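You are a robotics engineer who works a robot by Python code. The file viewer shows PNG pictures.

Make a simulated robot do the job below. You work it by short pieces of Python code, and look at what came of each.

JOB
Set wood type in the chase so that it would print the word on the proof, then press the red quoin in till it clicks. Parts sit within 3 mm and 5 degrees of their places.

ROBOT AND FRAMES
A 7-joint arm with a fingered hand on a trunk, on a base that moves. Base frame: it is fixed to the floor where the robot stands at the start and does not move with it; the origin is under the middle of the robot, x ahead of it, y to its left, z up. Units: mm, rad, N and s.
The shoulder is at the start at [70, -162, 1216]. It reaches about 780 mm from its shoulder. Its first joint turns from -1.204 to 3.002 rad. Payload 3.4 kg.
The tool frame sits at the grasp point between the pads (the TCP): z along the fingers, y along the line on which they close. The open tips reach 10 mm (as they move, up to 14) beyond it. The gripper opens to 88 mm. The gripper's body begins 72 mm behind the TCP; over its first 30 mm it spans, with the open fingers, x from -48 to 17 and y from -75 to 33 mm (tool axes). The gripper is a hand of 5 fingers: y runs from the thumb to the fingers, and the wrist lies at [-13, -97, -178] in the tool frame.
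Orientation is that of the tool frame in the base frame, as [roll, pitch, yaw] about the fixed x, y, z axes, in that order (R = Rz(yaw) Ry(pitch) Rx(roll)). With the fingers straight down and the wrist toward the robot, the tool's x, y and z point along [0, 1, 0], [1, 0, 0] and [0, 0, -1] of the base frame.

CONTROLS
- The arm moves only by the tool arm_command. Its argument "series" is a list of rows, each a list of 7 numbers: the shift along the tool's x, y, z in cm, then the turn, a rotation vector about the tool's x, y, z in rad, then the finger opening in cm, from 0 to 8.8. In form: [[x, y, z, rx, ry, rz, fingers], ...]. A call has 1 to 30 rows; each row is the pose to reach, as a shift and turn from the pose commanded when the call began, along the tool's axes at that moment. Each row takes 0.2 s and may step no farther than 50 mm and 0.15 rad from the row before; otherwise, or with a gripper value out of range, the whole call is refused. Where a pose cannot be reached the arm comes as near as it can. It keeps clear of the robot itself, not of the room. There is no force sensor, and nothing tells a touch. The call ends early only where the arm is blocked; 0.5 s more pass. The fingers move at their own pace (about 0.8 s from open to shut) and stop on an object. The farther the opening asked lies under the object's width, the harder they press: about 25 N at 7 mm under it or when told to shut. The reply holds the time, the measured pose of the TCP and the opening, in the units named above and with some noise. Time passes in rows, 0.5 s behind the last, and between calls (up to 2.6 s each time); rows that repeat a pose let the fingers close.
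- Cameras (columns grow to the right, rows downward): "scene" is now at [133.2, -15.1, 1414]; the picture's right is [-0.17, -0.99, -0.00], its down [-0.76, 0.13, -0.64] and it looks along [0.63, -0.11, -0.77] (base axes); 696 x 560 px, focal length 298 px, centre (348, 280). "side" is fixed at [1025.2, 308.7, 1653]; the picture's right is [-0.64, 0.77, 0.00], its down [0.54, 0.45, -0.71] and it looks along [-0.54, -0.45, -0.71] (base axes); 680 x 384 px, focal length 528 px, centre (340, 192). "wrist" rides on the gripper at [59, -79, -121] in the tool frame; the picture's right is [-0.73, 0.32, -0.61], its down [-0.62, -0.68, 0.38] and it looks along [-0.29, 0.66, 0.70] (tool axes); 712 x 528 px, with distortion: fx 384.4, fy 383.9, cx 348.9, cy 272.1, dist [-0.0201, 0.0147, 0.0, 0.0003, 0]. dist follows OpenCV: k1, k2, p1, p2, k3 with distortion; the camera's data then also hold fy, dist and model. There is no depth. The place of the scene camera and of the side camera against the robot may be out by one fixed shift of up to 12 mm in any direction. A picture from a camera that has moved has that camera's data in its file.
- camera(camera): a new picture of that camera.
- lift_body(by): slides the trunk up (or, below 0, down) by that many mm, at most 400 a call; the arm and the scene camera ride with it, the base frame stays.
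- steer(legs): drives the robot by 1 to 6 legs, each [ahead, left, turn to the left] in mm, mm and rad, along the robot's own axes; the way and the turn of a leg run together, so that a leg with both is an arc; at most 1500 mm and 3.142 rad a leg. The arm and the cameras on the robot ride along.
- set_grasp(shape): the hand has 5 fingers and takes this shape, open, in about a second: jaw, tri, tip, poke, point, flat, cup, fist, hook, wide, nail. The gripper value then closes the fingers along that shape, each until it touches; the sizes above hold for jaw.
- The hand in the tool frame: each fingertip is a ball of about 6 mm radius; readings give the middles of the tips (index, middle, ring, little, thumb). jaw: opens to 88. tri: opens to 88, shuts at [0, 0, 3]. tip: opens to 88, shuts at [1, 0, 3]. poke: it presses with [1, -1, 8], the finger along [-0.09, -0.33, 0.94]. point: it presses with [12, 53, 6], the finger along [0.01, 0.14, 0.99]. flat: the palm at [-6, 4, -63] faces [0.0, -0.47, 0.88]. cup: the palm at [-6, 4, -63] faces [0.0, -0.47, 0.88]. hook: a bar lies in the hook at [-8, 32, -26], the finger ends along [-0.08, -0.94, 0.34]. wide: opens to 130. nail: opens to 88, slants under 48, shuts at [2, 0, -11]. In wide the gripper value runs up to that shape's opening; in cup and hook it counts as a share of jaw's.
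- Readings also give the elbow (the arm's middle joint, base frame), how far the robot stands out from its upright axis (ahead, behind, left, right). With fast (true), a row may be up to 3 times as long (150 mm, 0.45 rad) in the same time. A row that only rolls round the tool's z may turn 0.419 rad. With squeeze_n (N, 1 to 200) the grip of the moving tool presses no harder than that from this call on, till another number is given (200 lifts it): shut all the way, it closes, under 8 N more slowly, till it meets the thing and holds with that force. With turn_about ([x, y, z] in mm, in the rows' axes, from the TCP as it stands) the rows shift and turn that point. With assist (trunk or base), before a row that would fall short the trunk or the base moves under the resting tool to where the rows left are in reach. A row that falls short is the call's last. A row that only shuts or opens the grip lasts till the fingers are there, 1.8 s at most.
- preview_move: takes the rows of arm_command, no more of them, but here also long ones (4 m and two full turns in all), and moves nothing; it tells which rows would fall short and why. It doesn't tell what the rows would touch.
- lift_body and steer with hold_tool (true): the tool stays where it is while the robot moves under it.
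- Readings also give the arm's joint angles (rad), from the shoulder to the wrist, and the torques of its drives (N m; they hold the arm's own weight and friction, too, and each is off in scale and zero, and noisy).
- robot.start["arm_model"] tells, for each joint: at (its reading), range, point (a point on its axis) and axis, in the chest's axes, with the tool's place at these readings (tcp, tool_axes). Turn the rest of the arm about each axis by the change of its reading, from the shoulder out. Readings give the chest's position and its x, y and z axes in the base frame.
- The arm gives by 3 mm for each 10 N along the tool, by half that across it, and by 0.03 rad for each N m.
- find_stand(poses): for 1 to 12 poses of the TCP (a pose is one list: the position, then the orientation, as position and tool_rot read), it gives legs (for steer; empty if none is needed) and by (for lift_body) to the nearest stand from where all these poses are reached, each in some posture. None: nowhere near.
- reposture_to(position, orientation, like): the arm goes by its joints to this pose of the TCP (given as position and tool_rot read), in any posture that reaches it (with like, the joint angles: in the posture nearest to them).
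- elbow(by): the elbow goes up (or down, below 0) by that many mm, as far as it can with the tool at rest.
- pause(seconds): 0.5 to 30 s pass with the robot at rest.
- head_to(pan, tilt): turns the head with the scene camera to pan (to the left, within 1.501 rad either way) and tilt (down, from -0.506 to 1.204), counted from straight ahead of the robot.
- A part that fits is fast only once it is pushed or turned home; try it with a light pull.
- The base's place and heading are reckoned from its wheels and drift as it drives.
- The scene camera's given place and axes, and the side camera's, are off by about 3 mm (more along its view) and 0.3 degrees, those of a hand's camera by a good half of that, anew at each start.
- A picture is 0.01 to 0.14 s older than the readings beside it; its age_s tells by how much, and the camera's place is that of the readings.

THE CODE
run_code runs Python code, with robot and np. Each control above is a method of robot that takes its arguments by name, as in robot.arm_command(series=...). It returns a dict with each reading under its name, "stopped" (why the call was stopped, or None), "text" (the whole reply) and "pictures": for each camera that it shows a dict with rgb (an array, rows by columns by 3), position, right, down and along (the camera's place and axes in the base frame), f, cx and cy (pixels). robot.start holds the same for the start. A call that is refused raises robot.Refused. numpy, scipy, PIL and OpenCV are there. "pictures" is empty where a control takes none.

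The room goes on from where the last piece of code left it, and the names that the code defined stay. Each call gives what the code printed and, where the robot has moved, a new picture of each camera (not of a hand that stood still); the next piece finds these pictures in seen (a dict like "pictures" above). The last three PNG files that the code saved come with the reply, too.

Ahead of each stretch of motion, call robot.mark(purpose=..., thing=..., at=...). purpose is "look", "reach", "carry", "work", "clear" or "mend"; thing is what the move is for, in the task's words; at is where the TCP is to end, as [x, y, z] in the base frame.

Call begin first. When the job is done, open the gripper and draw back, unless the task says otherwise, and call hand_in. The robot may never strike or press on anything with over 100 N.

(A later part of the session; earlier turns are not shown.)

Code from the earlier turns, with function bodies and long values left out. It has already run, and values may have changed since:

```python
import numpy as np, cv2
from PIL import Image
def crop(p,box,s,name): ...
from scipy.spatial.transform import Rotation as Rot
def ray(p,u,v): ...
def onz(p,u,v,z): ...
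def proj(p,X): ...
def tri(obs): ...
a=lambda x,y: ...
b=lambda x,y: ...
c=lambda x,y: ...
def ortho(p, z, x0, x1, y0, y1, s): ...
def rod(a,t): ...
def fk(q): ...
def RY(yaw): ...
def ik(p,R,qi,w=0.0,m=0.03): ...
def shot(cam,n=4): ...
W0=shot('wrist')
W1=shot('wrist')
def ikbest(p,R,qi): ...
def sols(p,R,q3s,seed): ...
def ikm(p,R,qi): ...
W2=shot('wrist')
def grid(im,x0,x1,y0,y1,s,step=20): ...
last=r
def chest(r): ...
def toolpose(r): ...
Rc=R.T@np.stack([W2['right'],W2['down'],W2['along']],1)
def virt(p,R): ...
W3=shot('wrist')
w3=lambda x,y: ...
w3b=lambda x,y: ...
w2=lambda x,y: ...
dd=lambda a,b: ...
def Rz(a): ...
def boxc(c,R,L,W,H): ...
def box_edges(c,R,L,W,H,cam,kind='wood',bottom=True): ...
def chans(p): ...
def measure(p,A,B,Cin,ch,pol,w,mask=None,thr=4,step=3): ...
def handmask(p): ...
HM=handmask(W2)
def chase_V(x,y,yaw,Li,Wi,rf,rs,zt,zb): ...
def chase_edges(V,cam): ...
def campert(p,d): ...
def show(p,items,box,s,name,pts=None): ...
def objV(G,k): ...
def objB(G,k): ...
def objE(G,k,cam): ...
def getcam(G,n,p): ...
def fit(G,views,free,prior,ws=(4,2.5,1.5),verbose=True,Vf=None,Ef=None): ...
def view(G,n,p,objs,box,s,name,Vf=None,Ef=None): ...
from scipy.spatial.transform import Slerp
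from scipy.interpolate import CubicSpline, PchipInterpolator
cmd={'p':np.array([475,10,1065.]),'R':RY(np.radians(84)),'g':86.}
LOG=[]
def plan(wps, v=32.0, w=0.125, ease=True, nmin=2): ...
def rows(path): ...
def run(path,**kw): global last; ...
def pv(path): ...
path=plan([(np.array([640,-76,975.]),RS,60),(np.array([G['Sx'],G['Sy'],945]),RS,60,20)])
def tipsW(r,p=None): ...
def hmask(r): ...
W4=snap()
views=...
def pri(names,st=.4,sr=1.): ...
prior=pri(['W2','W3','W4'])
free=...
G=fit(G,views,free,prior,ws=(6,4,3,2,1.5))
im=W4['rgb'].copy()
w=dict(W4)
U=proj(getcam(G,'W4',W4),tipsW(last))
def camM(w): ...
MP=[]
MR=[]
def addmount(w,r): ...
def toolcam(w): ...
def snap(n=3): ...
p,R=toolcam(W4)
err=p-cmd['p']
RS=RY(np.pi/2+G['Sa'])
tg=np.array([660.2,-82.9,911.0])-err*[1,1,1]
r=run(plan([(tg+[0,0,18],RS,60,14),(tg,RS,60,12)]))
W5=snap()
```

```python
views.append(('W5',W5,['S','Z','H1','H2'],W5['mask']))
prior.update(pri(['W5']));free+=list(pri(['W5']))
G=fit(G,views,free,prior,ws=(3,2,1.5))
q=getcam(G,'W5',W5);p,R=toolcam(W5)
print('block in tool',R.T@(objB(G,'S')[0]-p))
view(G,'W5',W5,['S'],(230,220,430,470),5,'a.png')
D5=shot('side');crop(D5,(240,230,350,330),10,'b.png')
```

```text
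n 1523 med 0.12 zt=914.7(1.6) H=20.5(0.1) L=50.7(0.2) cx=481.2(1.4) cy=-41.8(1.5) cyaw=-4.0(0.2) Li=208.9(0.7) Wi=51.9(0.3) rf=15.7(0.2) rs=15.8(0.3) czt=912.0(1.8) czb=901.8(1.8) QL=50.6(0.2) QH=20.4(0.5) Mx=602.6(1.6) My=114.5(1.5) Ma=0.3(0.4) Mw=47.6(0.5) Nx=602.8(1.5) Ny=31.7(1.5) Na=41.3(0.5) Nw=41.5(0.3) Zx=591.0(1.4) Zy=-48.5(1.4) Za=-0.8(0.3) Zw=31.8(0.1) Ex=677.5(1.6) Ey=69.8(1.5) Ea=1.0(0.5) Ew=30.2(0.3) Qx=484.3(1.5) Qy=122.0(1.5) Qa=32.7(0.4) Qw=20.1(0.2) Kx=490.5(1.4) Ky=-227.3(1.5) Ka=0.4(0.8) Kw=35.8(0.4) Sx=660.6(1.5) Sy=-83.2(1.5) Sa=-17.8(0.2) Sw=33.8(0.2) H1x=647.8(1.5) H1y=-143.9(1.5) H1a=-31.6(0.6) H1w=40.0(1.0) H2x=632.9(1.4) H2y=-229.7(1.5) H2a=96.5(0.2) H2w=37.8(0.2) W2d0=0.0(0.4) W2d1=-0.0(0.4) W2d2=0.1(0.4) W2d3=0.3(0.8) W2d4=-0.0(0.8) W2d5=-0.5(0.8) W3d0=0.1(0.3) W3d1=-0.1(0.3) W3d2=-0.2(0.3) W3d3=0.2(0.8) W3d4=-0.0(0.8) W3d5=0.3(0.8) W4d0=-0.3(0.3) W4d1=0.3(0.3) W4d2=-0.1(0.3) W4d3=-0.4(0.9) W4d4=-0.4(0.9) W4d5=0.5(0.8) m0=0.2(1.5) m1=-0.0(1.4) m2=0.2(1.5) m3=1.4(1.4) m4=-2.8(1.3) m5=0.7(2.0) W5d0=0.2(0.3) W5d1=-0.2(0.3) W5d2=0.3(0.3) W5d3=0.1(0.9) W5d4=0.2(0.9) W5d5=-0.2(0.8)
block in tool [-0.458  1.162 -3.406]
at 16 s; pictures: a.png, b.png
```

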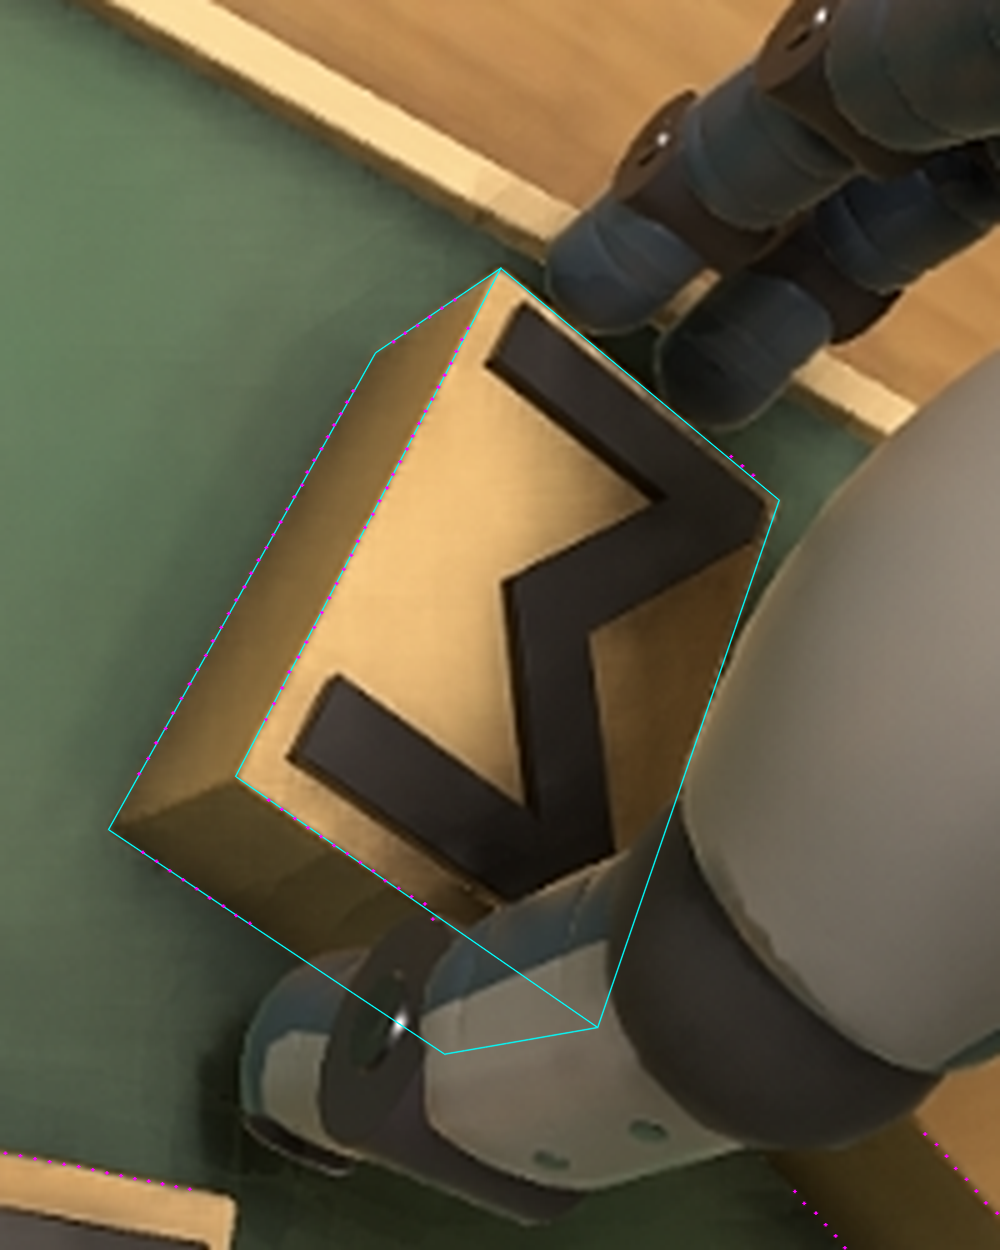

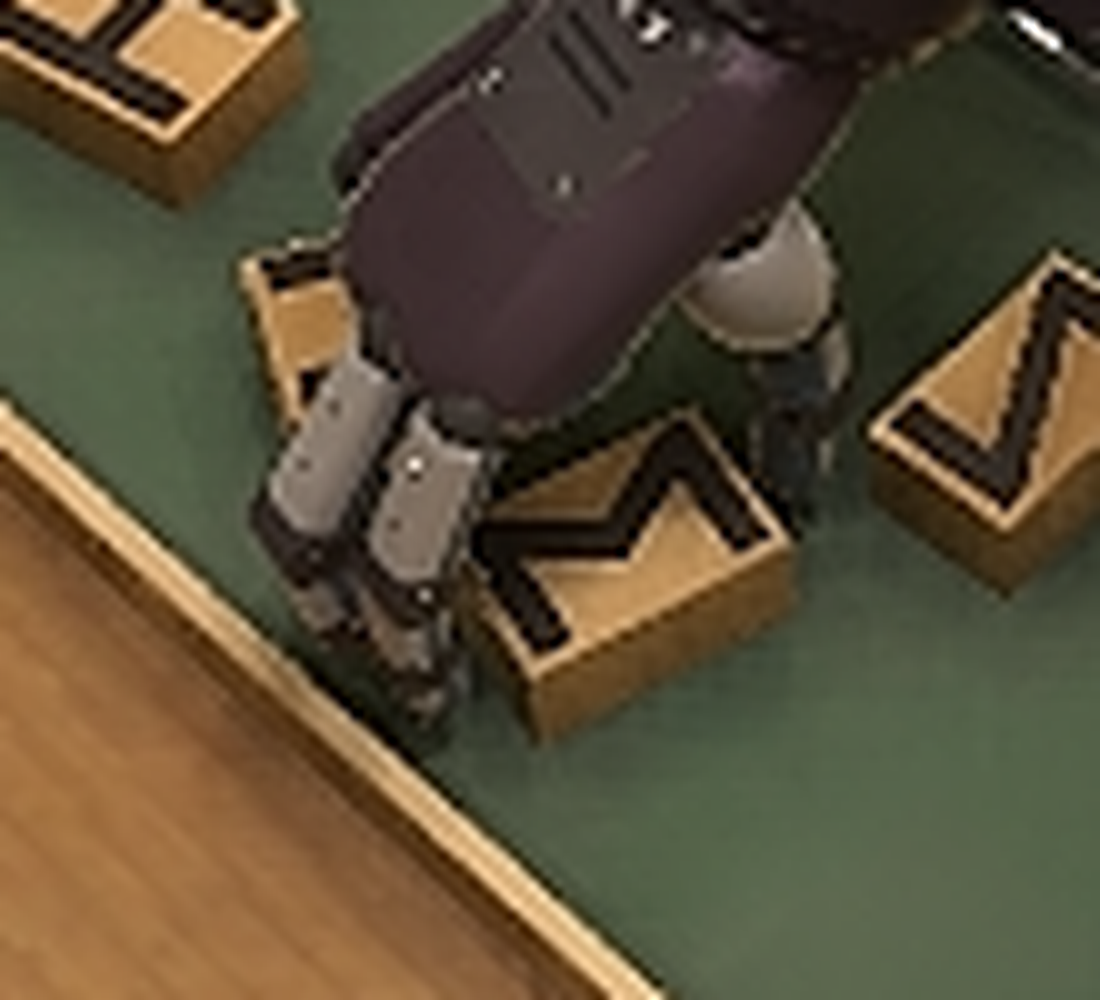

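```python
p1=cmd['p']+[0,0,-1.0]
r=run([(p1,cmd['R'],56),(p1,cmd['R'],30)]+[(p1,cmd['R'],30)],squeeze_n=14)
W6=snap()
```

```text
t 17.5 stopped None pos [660.2 -84.  910.1] err [ 1.4 -1.  -0.1] rot err [7. 2. 4.] w 44.7 
 tips [[6.7, 28.9, 3.1], [-6.5, 29.4, 2.9], [0.6, -29.5, 2.9]] 
 q [1.634, 0.592, -2.143, 1.449, 0.934, -0.887, 1.569] tq [14.51, 0.16, 4.53, -1.12, -0.38, 0.03, -0.02]
tool by cam [660.1 -82.7 909.1] err [ 1.3  0.3 -1.1] [6. 2. 1.]
at 18 s; pictures: scene, wrist, side
```

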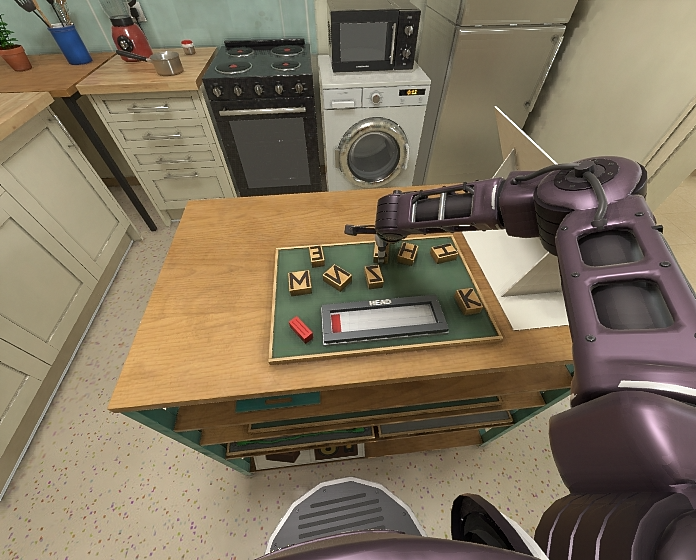

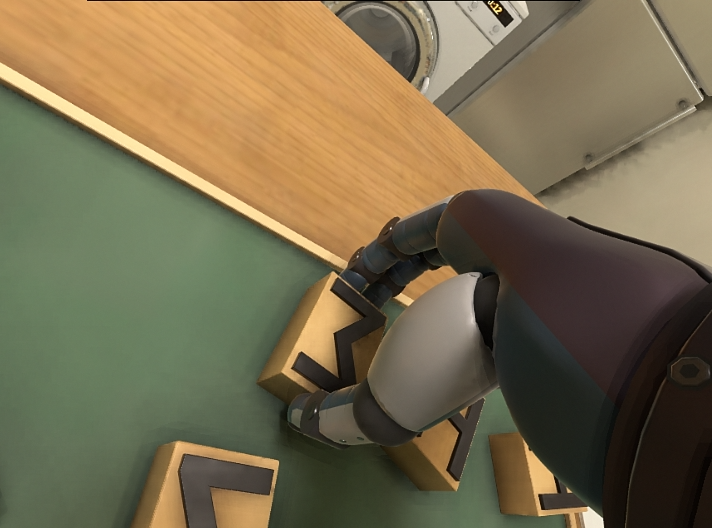

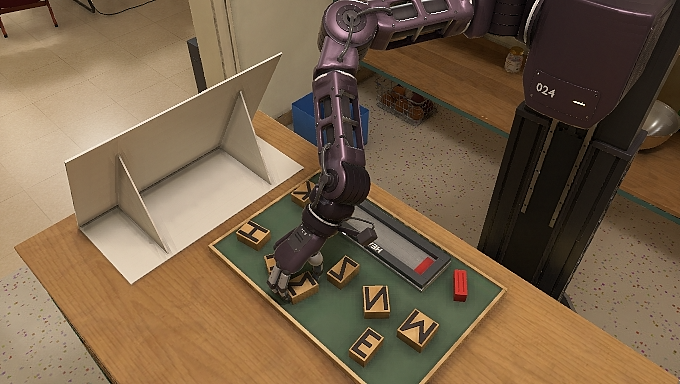

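```python
def cpt(s,t=0.,z=0.,g=None):
    # point in the chase: s from the right inner wall to the left, t toward HEAD
    g=g or G;R=Rz(g['cyaw']);return np.array([g['cx'],g['cy'],z])+R@[t,s-g['Li']/2,0]
RC=RY(np.pi/2+G['cyaw'])
tg=cpt(17+4,-1.5,935)
robot.mark(purpose='carry',thing='wood type Σ',at=[float(x) for x in cpt(17,0,918)])
p0=cmd['p']
path=plan([(p0+[0,0,24],cmd['R'],30,14),(p0+[-22,-5,46],cmd['R'],30,24),(tg+[22,5,20],RC,30,34),(tg,RC,30,16)])
print(len(path));pv(path)
r=run(path)
W7=snap()
crop(W7,(130,200,470,528),4,'a.png')
```

```text
11
every row is in reach
fingertips at the last pose, as now bent (base frame): [[503.0, -120.0, 932.0], [502.0, -134.0, 932.0], [466.0, -145.0, 986.0], [466.0, -154.0, 991.0], [445.0, -123.0, 932.0]]
t 20.1 stopped None pos [ 473.9 -125.7  936. ] err [ 0.1 -0.7  1. ] rot err [-1.  3. -1.] w 44.6 
 tips [[6.7, 28.9, 3.1], [-6.5, 29.4, 2.9], [0.6, -29.5, 2.9]] 
 q [1.682, 1.196, -2.143, 2.293, 0.578, -1.059, 1.518] tq [7.79, -0.35, 4.52, 0.66, -0.51, 0.08, 0.02]
tool by cam [ 473.3 -124.9  935.7] err [-0.5  0.   0.7] [ 0.  2. -0.]
at 20 s; pictures: scene, wrist, side, a.png
```

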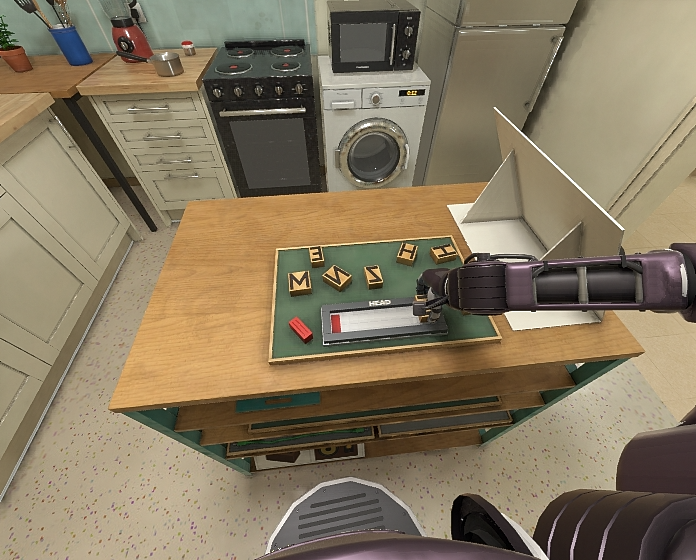

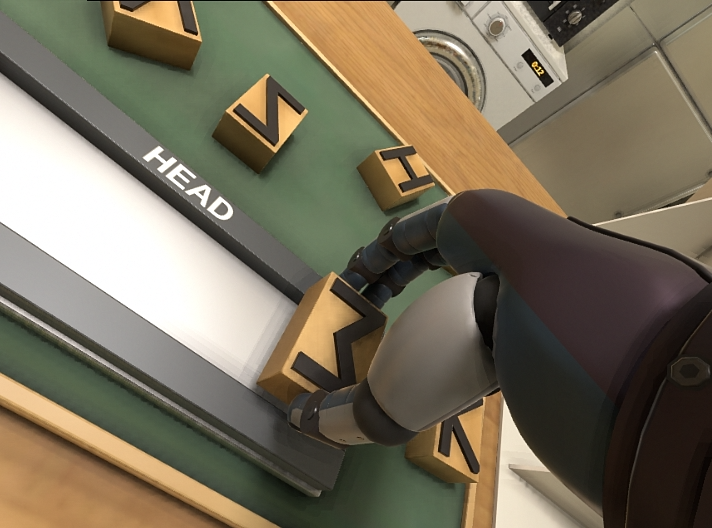

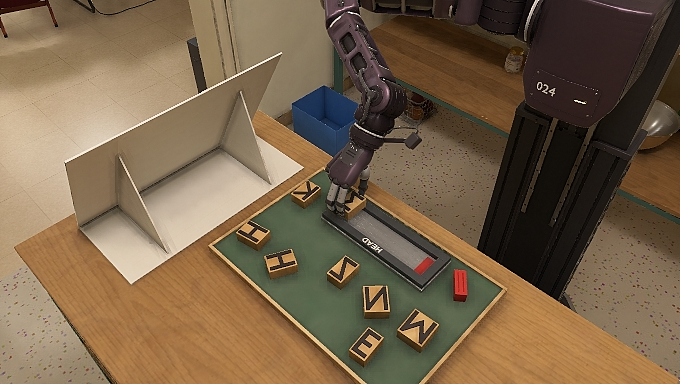

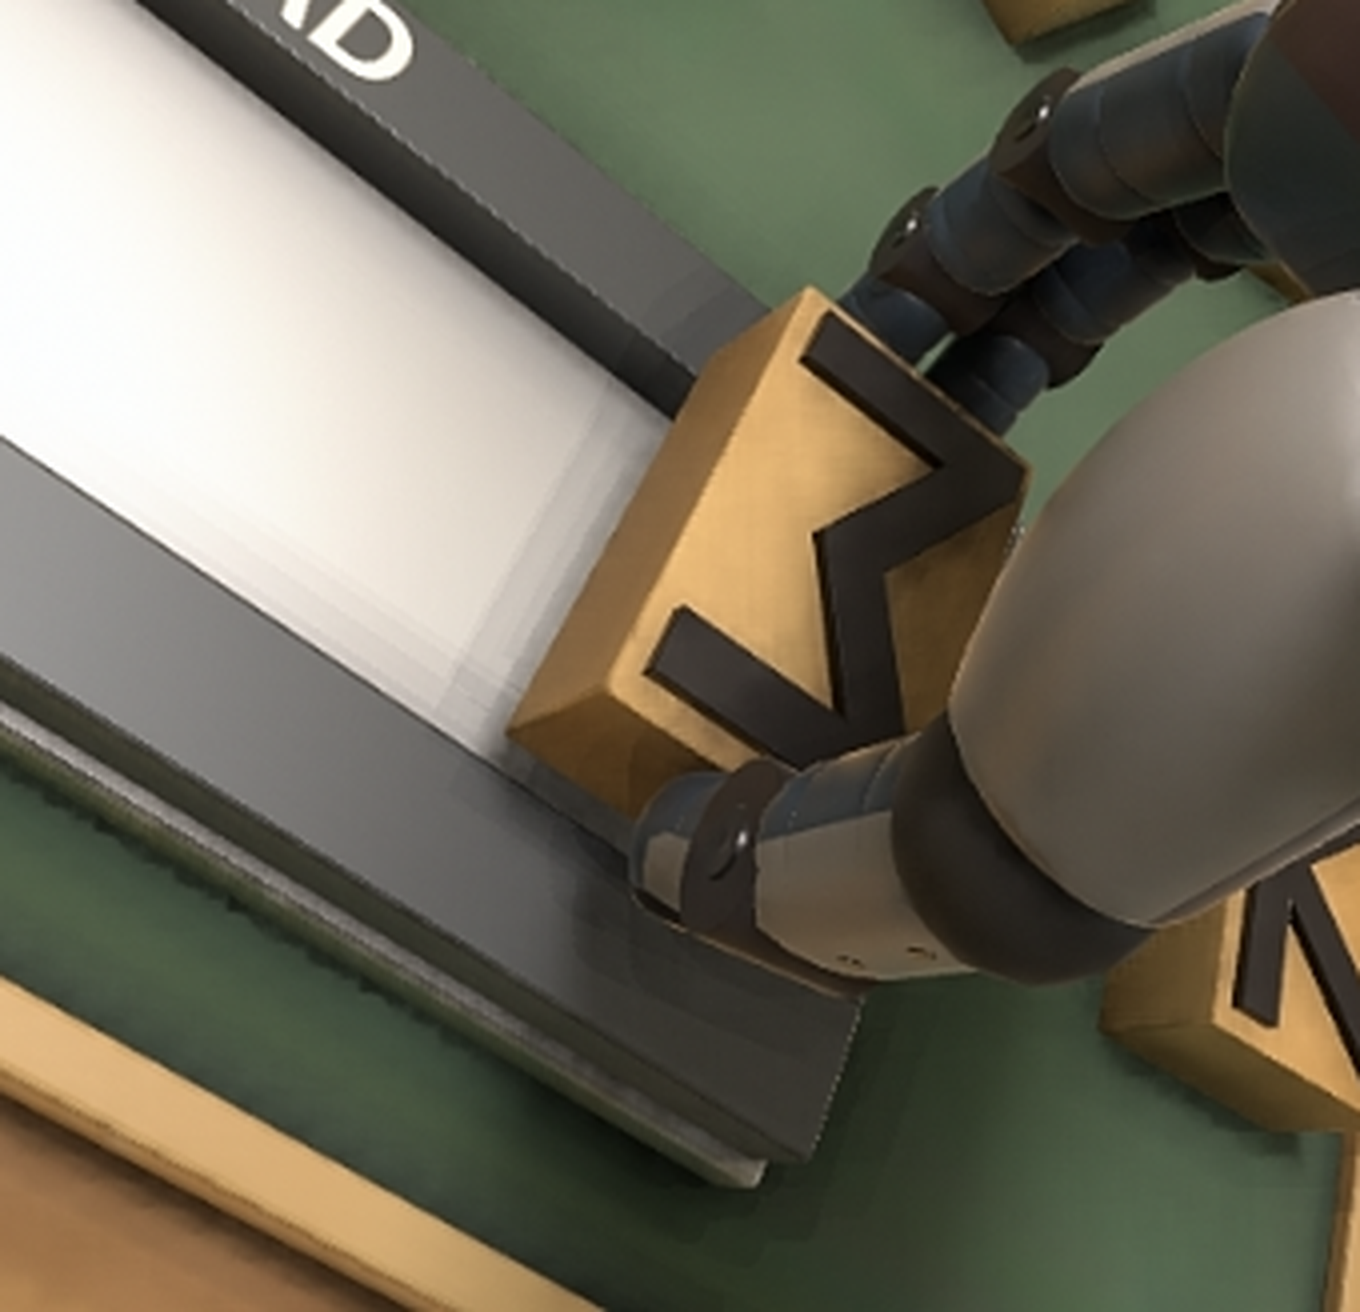

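```python
def blockmask(q,V,grow=5):
    m=np.zeros((528,712),'u1');h=cv2.convexHull(proj(q,V).astype('f4')).astype('i4');cv2.fillPoly(m,[h],1)
    return cv2.dilate(m,np.ones((2*grow+1,2*grow+1),'u1'))
def fitheld(G,n,w,c0,R0_,k,sp=(1.5,1.5,.5),sr=(25,25,40),ws=(4,2.5,1.5),verbose=True):
    L=G['QL'] if k=='Q' else G['L'];H=G['QH'] if k=='Q' else G['H'];W=G[k+'w']
    B=lambda g:(c0+[g['b0'],g['b1'],g['b2']],Rot.from_rotvec(np.array([g['b3'],g['b4'],g['b5']])/1000).as_matrix()@R0_,L,W,H)
    Vf=lambda g,_:boxc(*B(g));Ef=lambda g,_,cam:box_edges(*B(g),cam,'red' if k=='Q' else 'wood')
    fr=['b%d'%i for i in range(6)];g=dict(G);g.update({f:0. for f in fr})
    g=fit(g,[(n,w,['B'],w['mask'])],fr,{f:(0,s) for f,s in zip(fr,tuple(sp)+tuple(sr))},ws=ws,Vf=Vf,Ef=Ef,verbose=verbose)
    fitheld.draw=lambda box,s,name,objs=('C',):show(getcam(g,n,w),[(Vf(g,0),Ef(g,0,w['position']))]+[(objV(G,o),objE(G,o,w['position'])) for o in objs],box,s,name,[u for m in fit.M for u in m[5]])
    return B(g)[:2]
def transfer(c,R,qa,qb):
    M=camM(qb)@np.linalg.inv(camM(qa));return qb['position']+M@(c-qa['position']),Rot.from_matrix(M@R).as_matrix()
def inchase(G,c,R,k):
    L=G['QL'] if k=='Q' else G['L'];H=G['QH'] if k=='Q' else G['H']
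    Rc_=Rz(G['cyaw']);V=(boxc(c,R,L,G[k+'w'],H)-cpt(0,0,G['czb'],G))@Rc_
    e=np.degrees(Rot.from_matrix(Rc_.T@R).as_euler('xyz'))
    print('bottom centre t,s,z',V[4:].mean(0).round(2),' s range',V[4:,1].min().round(1),V[4:,1].max().round(1),' t range',V[4:,0].min().round(1),V[4:,0].max().round(1),'zmin',V[4:,2].min().round(1),' rpy deg',e.round(2))
    return V[4:].mean(0),e
views.append(('W6',W6,['Z','H1','H2'],W6['mask']|blockmask(W6,objV(G,'S'))))
c,R=objB(G,'S')[:2];c7,R7=transfer(c,R,getcam(G,'W5',W5),W7)
c6,R6=fitheld(G,'W6',W6,c,R,'S');c7,R7=transfer(c6,R6,getcam(G,'W6',W6),getcam(G,'W7',W7))
views.append(('W7',W7,['C','Z','H1','K','N'],W7['mask']|blockmask(W7,boxc(c7,R7,50,34,20))))
prior.update(pri(['W6','W7']));free+=list(pri(['W6','W7']))
G=fit(G,views,free,prior,ws=(4,2.5,1.5))
view(G,'W7',W7,views[-1][2],(0,0,500,528),2,'b.png')
c6,R6=fitheld(G,'W6',W6,*objB(G,'S')[:2],'S');c7,R7=transfer(c6,R6,getcam(G,'W6',W6),getcam(G,'W7',W7))
inchase(G,c7,R7,'S')
c7,R7=fitheld(G,'W7',W7,c7,R7,'S');inchase(G,c7,R7,'S')
fitheld.draw((130,200,470,528),4,'a.png')
```

```text
n 65 med 0.15 b0=0.9(0.2) b1=-0.1(0.2) b2=-0.1(0.5) b3=-8.4(7.1) b4=2.3(6.1) b5=-2.3(5.3)
n 2218 med 0.13 zt=914.5(1.5) H=20.5(0.1) L=50.6(0.1) cx=480.6(1.3) cy=-41.7(1.3) cyaw=-4.0(0.1) Li=208.9(0.5) Wi=52.0(0.2) rf=15.4(0.1) rs=15.7(0.3) czt=912.2(1.6) czb=901.7(1.6) QL=50.6(0.2) QH=20.5(0.5) Mx=601.8(1.5) My=114.6(1.4) Ma=0.3(0.4) Mw=47.6(0.5) Nx=602.0(1.4) Ny=32.0(1.3) Na=41.0(0.4) Nw=41.0(0.2) Zx=590.4(1.3) Zy=-48.4(1.3) Za=-0.8(0.2) Zw=31.8(0.1) Ex=676.7(1.5) Ey=70.0(1.4) Ea=1.0(0.5) Ew=30.2(0.2) Qx=483.5(1.4) Qy=122.0(1.4) Qa=32.7(0.4) Qw=20.1(0.2) Kx=490.1(1.2) Ky=-227.6(1.3) Ka=0.3(0.4) Kw=35.9(0.3) Sx=659.8(1.3) Sy=-83.0(1.3) Sa=-17.8(0.2) Sw=33.8(0.2) H1x=646.5(1.3) H1y=-144.4(1.3) H1a=-30.8(0.3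) H1w=38.0(0.2) H2x=632.2(1.2) H2y=-229.4(1.3) H2a=96.5(0.2) H2w=37.8(0.1) W2d0=0.0(0.4) W2d1=-0.1(0.4) W2d2=0.1(0.4) W2d3=0.5(0.8) W2d4=-0.2(0.7) W2d5=-0.5(0.7) W3d0=0.0(0.3) W3d1=-0.3(0.3) W3d2=-0.2(0.3) W3d3=0.2(0.8) W3d4=-0.2(0.8) W3d5=0.2(0.7) W4d0=-0.4(0.3) W4d1=0.4(0.2) W4d2=-0.0(0.2) W4d3=-0.6(0.8) W4d4=-0.7(0.8) W4d5=1.0(0.8) m0=0.1(1.4) m1=0.4(1.3) m2=-0.2(1.4) m3=0.9(1.1) m4=-3.1(1.1) m5=-0.5(1.6) W5d0=0.0(0.2) W5d1=-0.1(0.2) W5d2=0.5(0.2) W5d3=-0.1(0.8) W5d4=-0.1(0.8) W5d5=0.3(0.8) W6d0=0.3(0.2) W6d1=-0.3(0.2) W6d2=-0.5(0.2) W6d3=0.5(0.9) W6d4=0.2(0.8) W6d5=-0.8(0.8) W7d0=0.1(0.3) W7d1=0.4(0.3) W7d2=0.2(0.3) W7d3=-0.3(0.8) W7d4=0.5(0.8) W7d5=-0.3(0.7)
n 64 med 0.1 b0=1.4(0.2) b1=-0.5(0.2) b2=-0.1(0.5) b3=-7.5(7.0) b4=3.3(5.9) b5=1.0(5.2)
bottom centre t,s,z [-0.48 19.88 17.97]  s range 3.0 36.8  t range -25.8 24.8 zmin 17.7  rpy deg [-0.78 -0.06  0.04]
n 66 med 0.08 b0=0.0(0.2) b1=0.1(0.2) b2=-0.1(0.5) b3=-9.1(7.0) b4=2.5(5.7) b5=-1.2(5.1)
bottom centre t,s,z [-0.5  19.76 17.86]  s range 2.9 36.7  t range -25.8 24.8 zmin 17.5  rpy deg [-1.31  0.05 -0.03]
at 20 s; pictures: b.png, a.png
```

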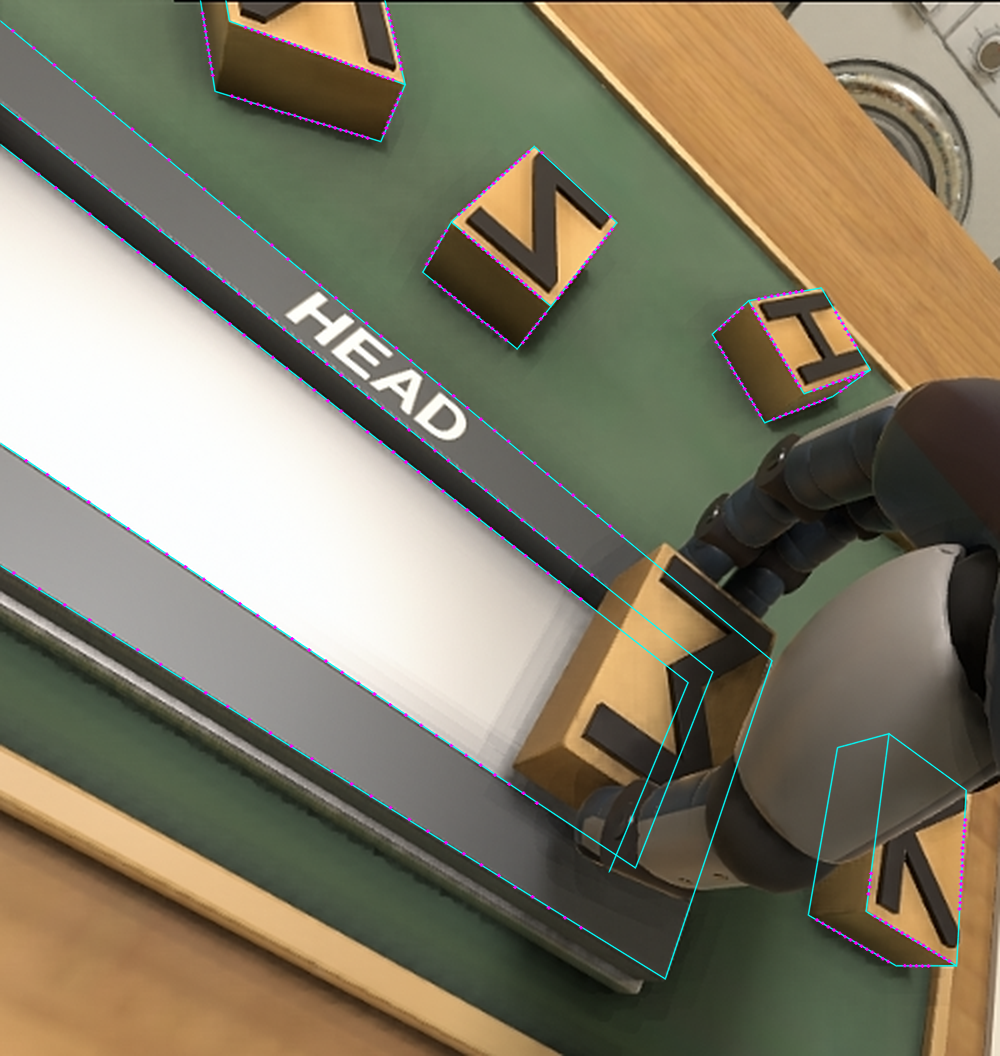

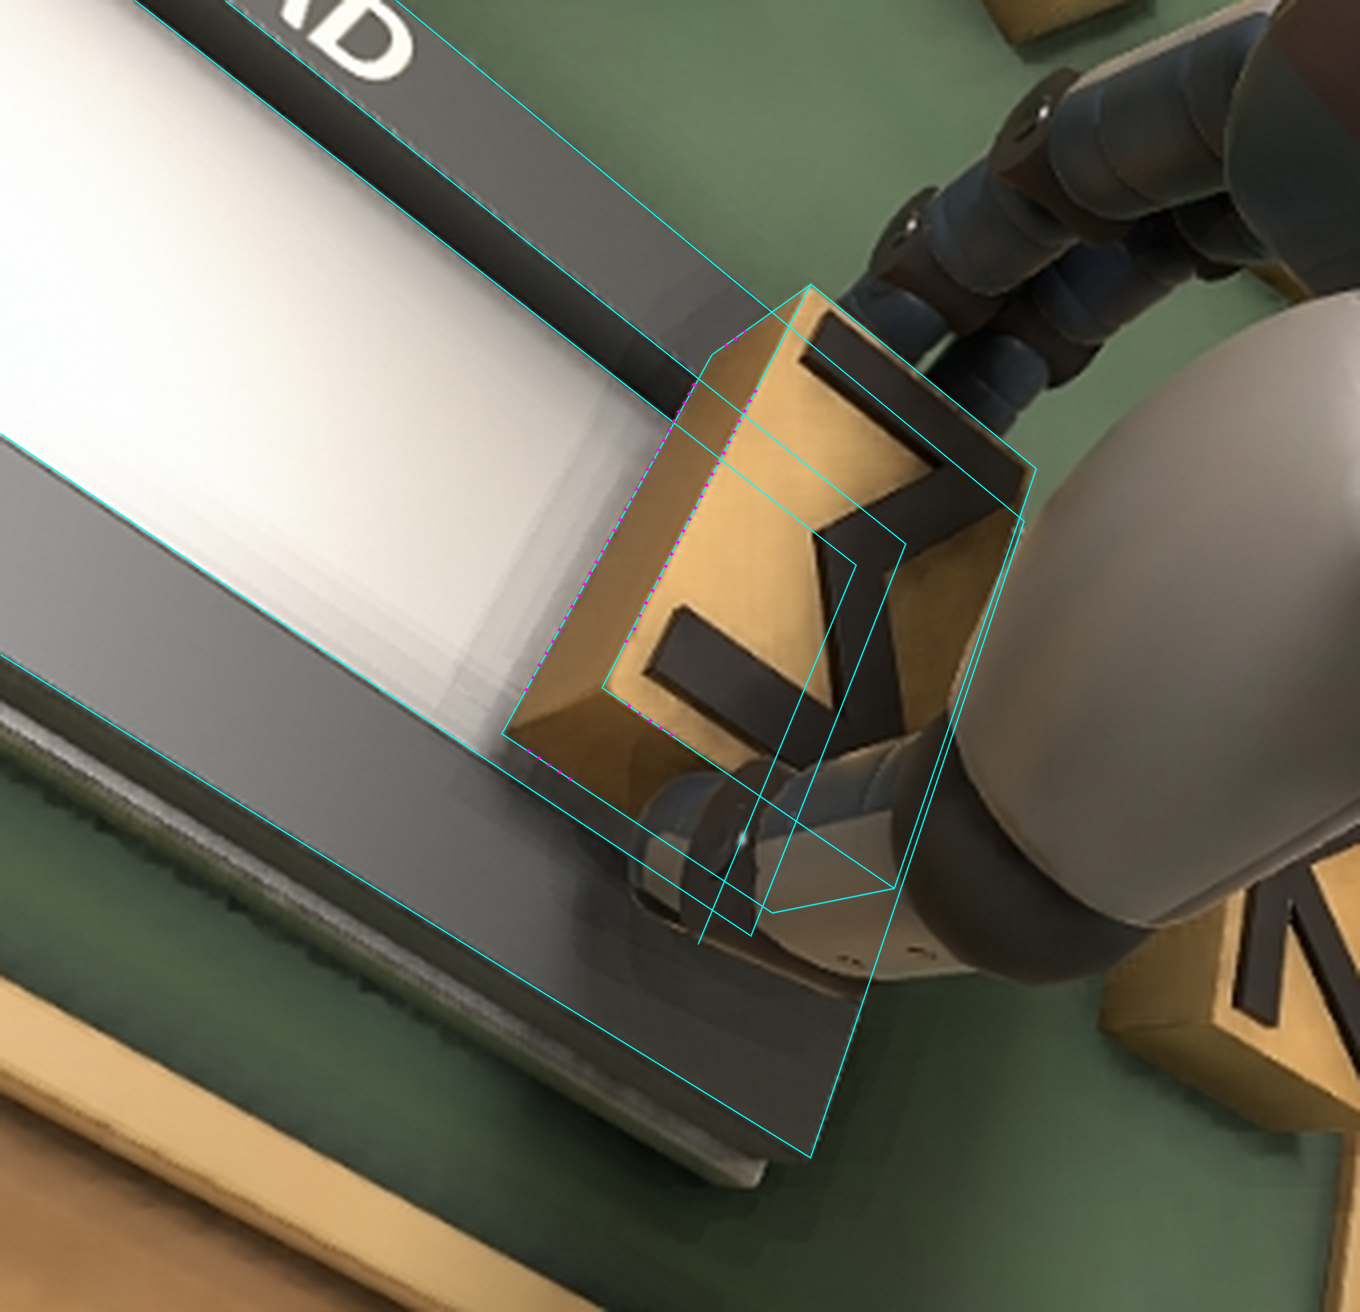

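```python
def dch(t,s,z): return Rz(G['cyaw'])@[t,s,z]
p0=cmd['p']
r=run([(p0+dch(.5,0,-3),RC,30),(p0+dch(.5,0,-6.5),RC,30),(p0+dch(.5,0,-10),RC,30),(p0+dch(.5,0,-13),RC,30),(p0+dch(.5,0,-14.5),RC,30)])
W8=snap()
def locate(G,n,w,objs,mask,verbose=False):
    pr=pri([n],.6,1.2);return fit(G,[(n,w,objs,mask)],list(pr),pr,ws=(4,2.5,1.5),verbose=verbose)
c8,R8=transfer(c7,R7,getcam(G,'W7',W7),getcam(G,'W8',W8))
G=locate(G,'W8',W8,['C','Z','H1','K'],W8['mask']|blockmask(W8,boxc(c8,R8,50,34,20)),True)
c8,R8=transfer(c7,R7,getcam(G,'W7',W7),getcam(G,'W8',W8));inchase(G,c8,R8,'S')
c8,R8=fitheld(G,'W8',W8,c8,R8,'S');inchase(G,c8,R8,'S')
fitheld.draw((180,220,440,500),4,'a.png');crop(W8,(180,220,440,500),4,'b.png')
```

```text
t 21.4 stopped None pos [ 474.7 -124.9  922.2] err [0.4 0.1 1.7] rot err [-1.  3. -1.] w 44.6 
 tips [[6.7, 28.9, 3.1], [-6.5, 29.4, 2.9], [0.2, -30.0, 2.7]] 
 q [1.637, 1.18, -2.147, 2.265, 0.532, -1.04, 1.546] tq [7.92, -0.74, 4.85, 0.03, -0.67, 0.13, 0.0]
tool by cam [ 475.2 -126.   921.8] err [ 0.8 -1.   1.3] [ 1.  1. -0.]
n 394 med 0.13 W8d0=-1.1(0.2) W8d1=0.4(0.2) W8d2=-0.9(0.1) W8d3=-0.1(0.7) W8d4=0.1(0.9) W8d5=-0.6(0.4)
bottom centre t,s,z [ 0.39 19.84  3.83]  s range 3.0 36.7  t range -24.9 25.7 zmin 3.4  rpy deg [-1.27  0.03  0.01]
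n 61 med 0.05 b0=-0.3(0.3) b1=0.0(0.2) b2=-0.0(0.5) b3=-4.1(7.0) b4=3.0(12.8) b5=-1.1(4.9)
bottom centre t,s,z [ 0.08 19.75  3.8 ]  s range 2.9 36.7  t range -25.2 25.4 zmin 3.3  rpy deg [-1.51  0.18 -0.06]
at 21 s; pictures: scene, wrist, side, a.png, b.png
```

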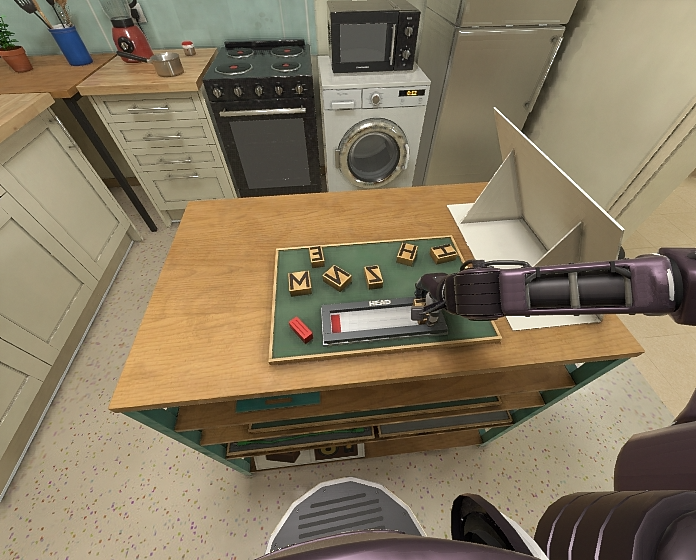

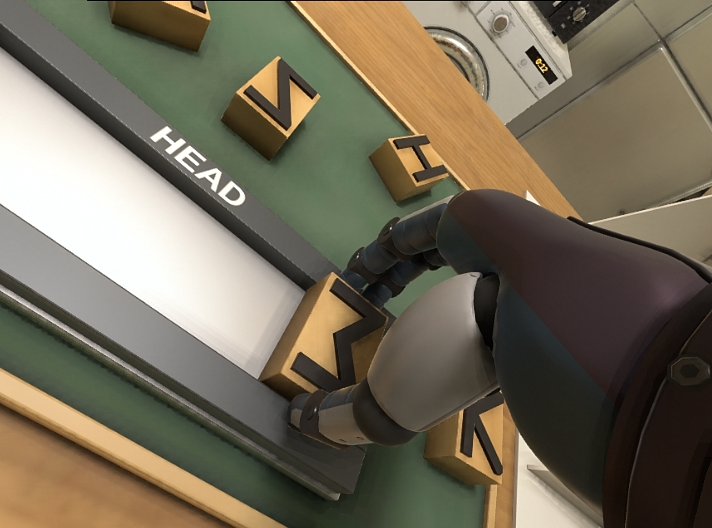

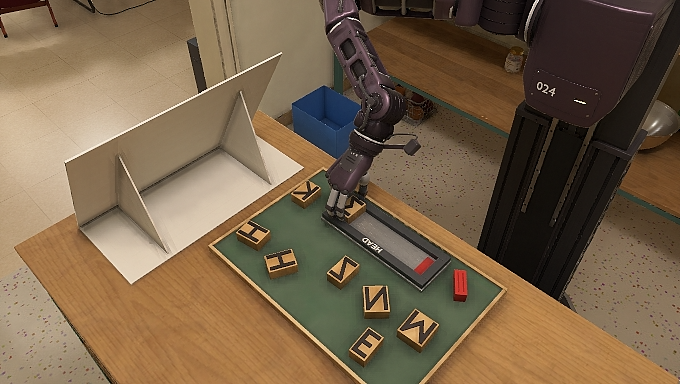

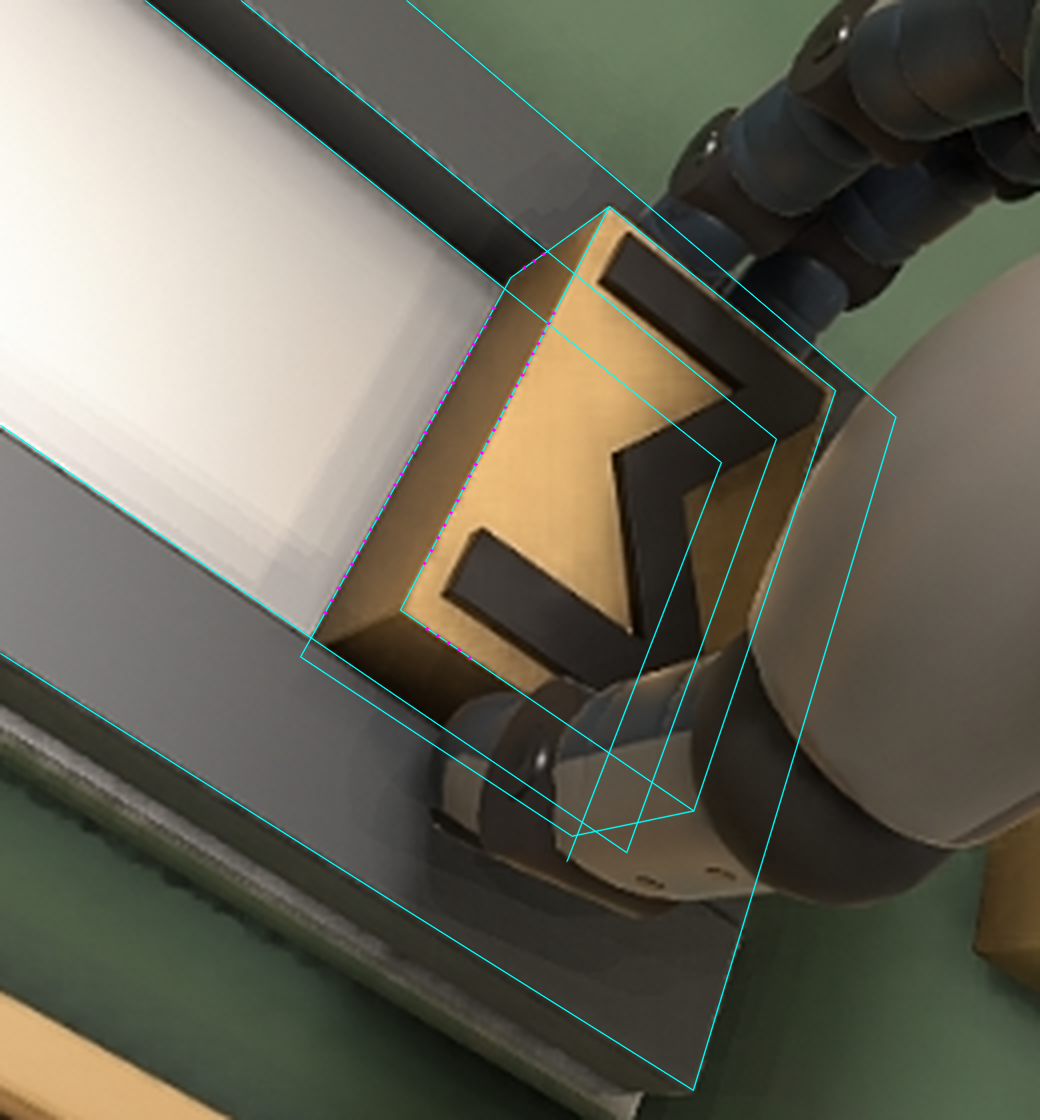

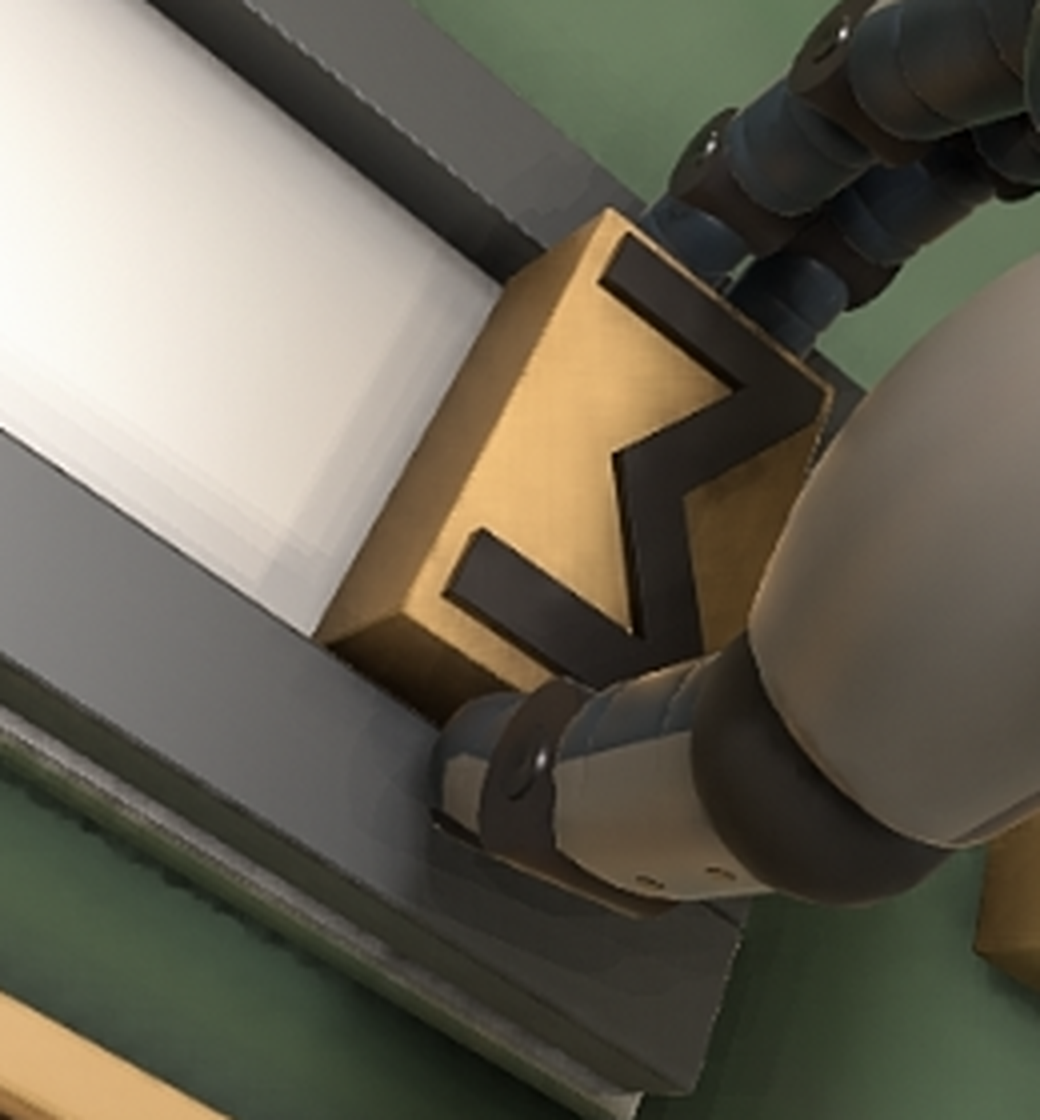

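```python
p0=cmd['p']
r=run([(p0+dch(0,-2,.3),RC,30),(p0+dch(0,-3.8,.3),RC,30)])
W9=snap()
c9,R9=transfer(c8,R8,getcam(G,'W8',W8),getcam(G,'W9',W9))
G=locate(G,'W9',W9,['C','Z','H1','K'],W9['mask']|blockmask(W9,boxc(c9,R9,50,34,20)),True)
c9,R9=transfer(c8,R8,getcam(G,'W8',W8),getcam(G,'W9',W9));inchase(G,c9,R9,'S')
c9,R9=fitheld(G,'W9',W9,c9,R9,'S');inchase(G,c9,R9,'S')
bx=(420,540,-300,-140,5)
Image.fromarray(np.hstack([grid(ortho(getcam(G,n,w),900,*bx),*bx) for n,w in(('W3',W3),('W7',W7))])).save('a.png')
Image.fromarray(np.hstack([grid(ortho(w,z,*bx),*bx) for z,w in((900,W1),(900,W2))])).save('b.png')
```

```text
t 22.3 stopped None pos [ 473.9 -127.9  922.1] err [-0.2  0.9  1.3] rot err [-1.  3.  1.] w 44.4 
 tips [[6.7, 28.9, 3.1], [-6.5, 29.4, 2.9], [0.2, -30.0, 2.7]] 
 q [1.639, 1.192, -2.147, 2.264, 0.534, -1.03, 1.534] tq [9.11, 0.27, 4.98, 0.14, -0.65, -0.04, -0.06]
tool by cam [ 473.9 -128.3  921.5] err [-0.2  0.4  0.7] [0. 2. 2.]
n 368 med 0.1 W9d0=0.0(0.2) W9d1=0.2(0.2) W9d2=0.1(0.1) W9d3=-0.5(0.7) W9d4=0.3(0.9) W9d5=0.7(0.4)
bottom centre t,s,z [ 0.1  16.36  3.6 ]  s range -0.5 33.2  t range -25.2 25.4 zmin 3.1  rpy deg [-1.5   0.21 -0.01]
n 62 med 0.05 b0=-0.0(0.3) b1=0.2(0.2) b2=0.0(0.5) b3=20.3(7.0) b4=0.7(12.2) b5=0.8(5.1)
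bottom centre t,s,z [ 0.05 16.93  3.6 ]  s range 0.0 33.8  t range -25.3 25.4 zmin 3.4  rpy deg [-0.34  0.33  0.04]
at 22 s; pictures: scene, wrist, side, a.png, b.png
```

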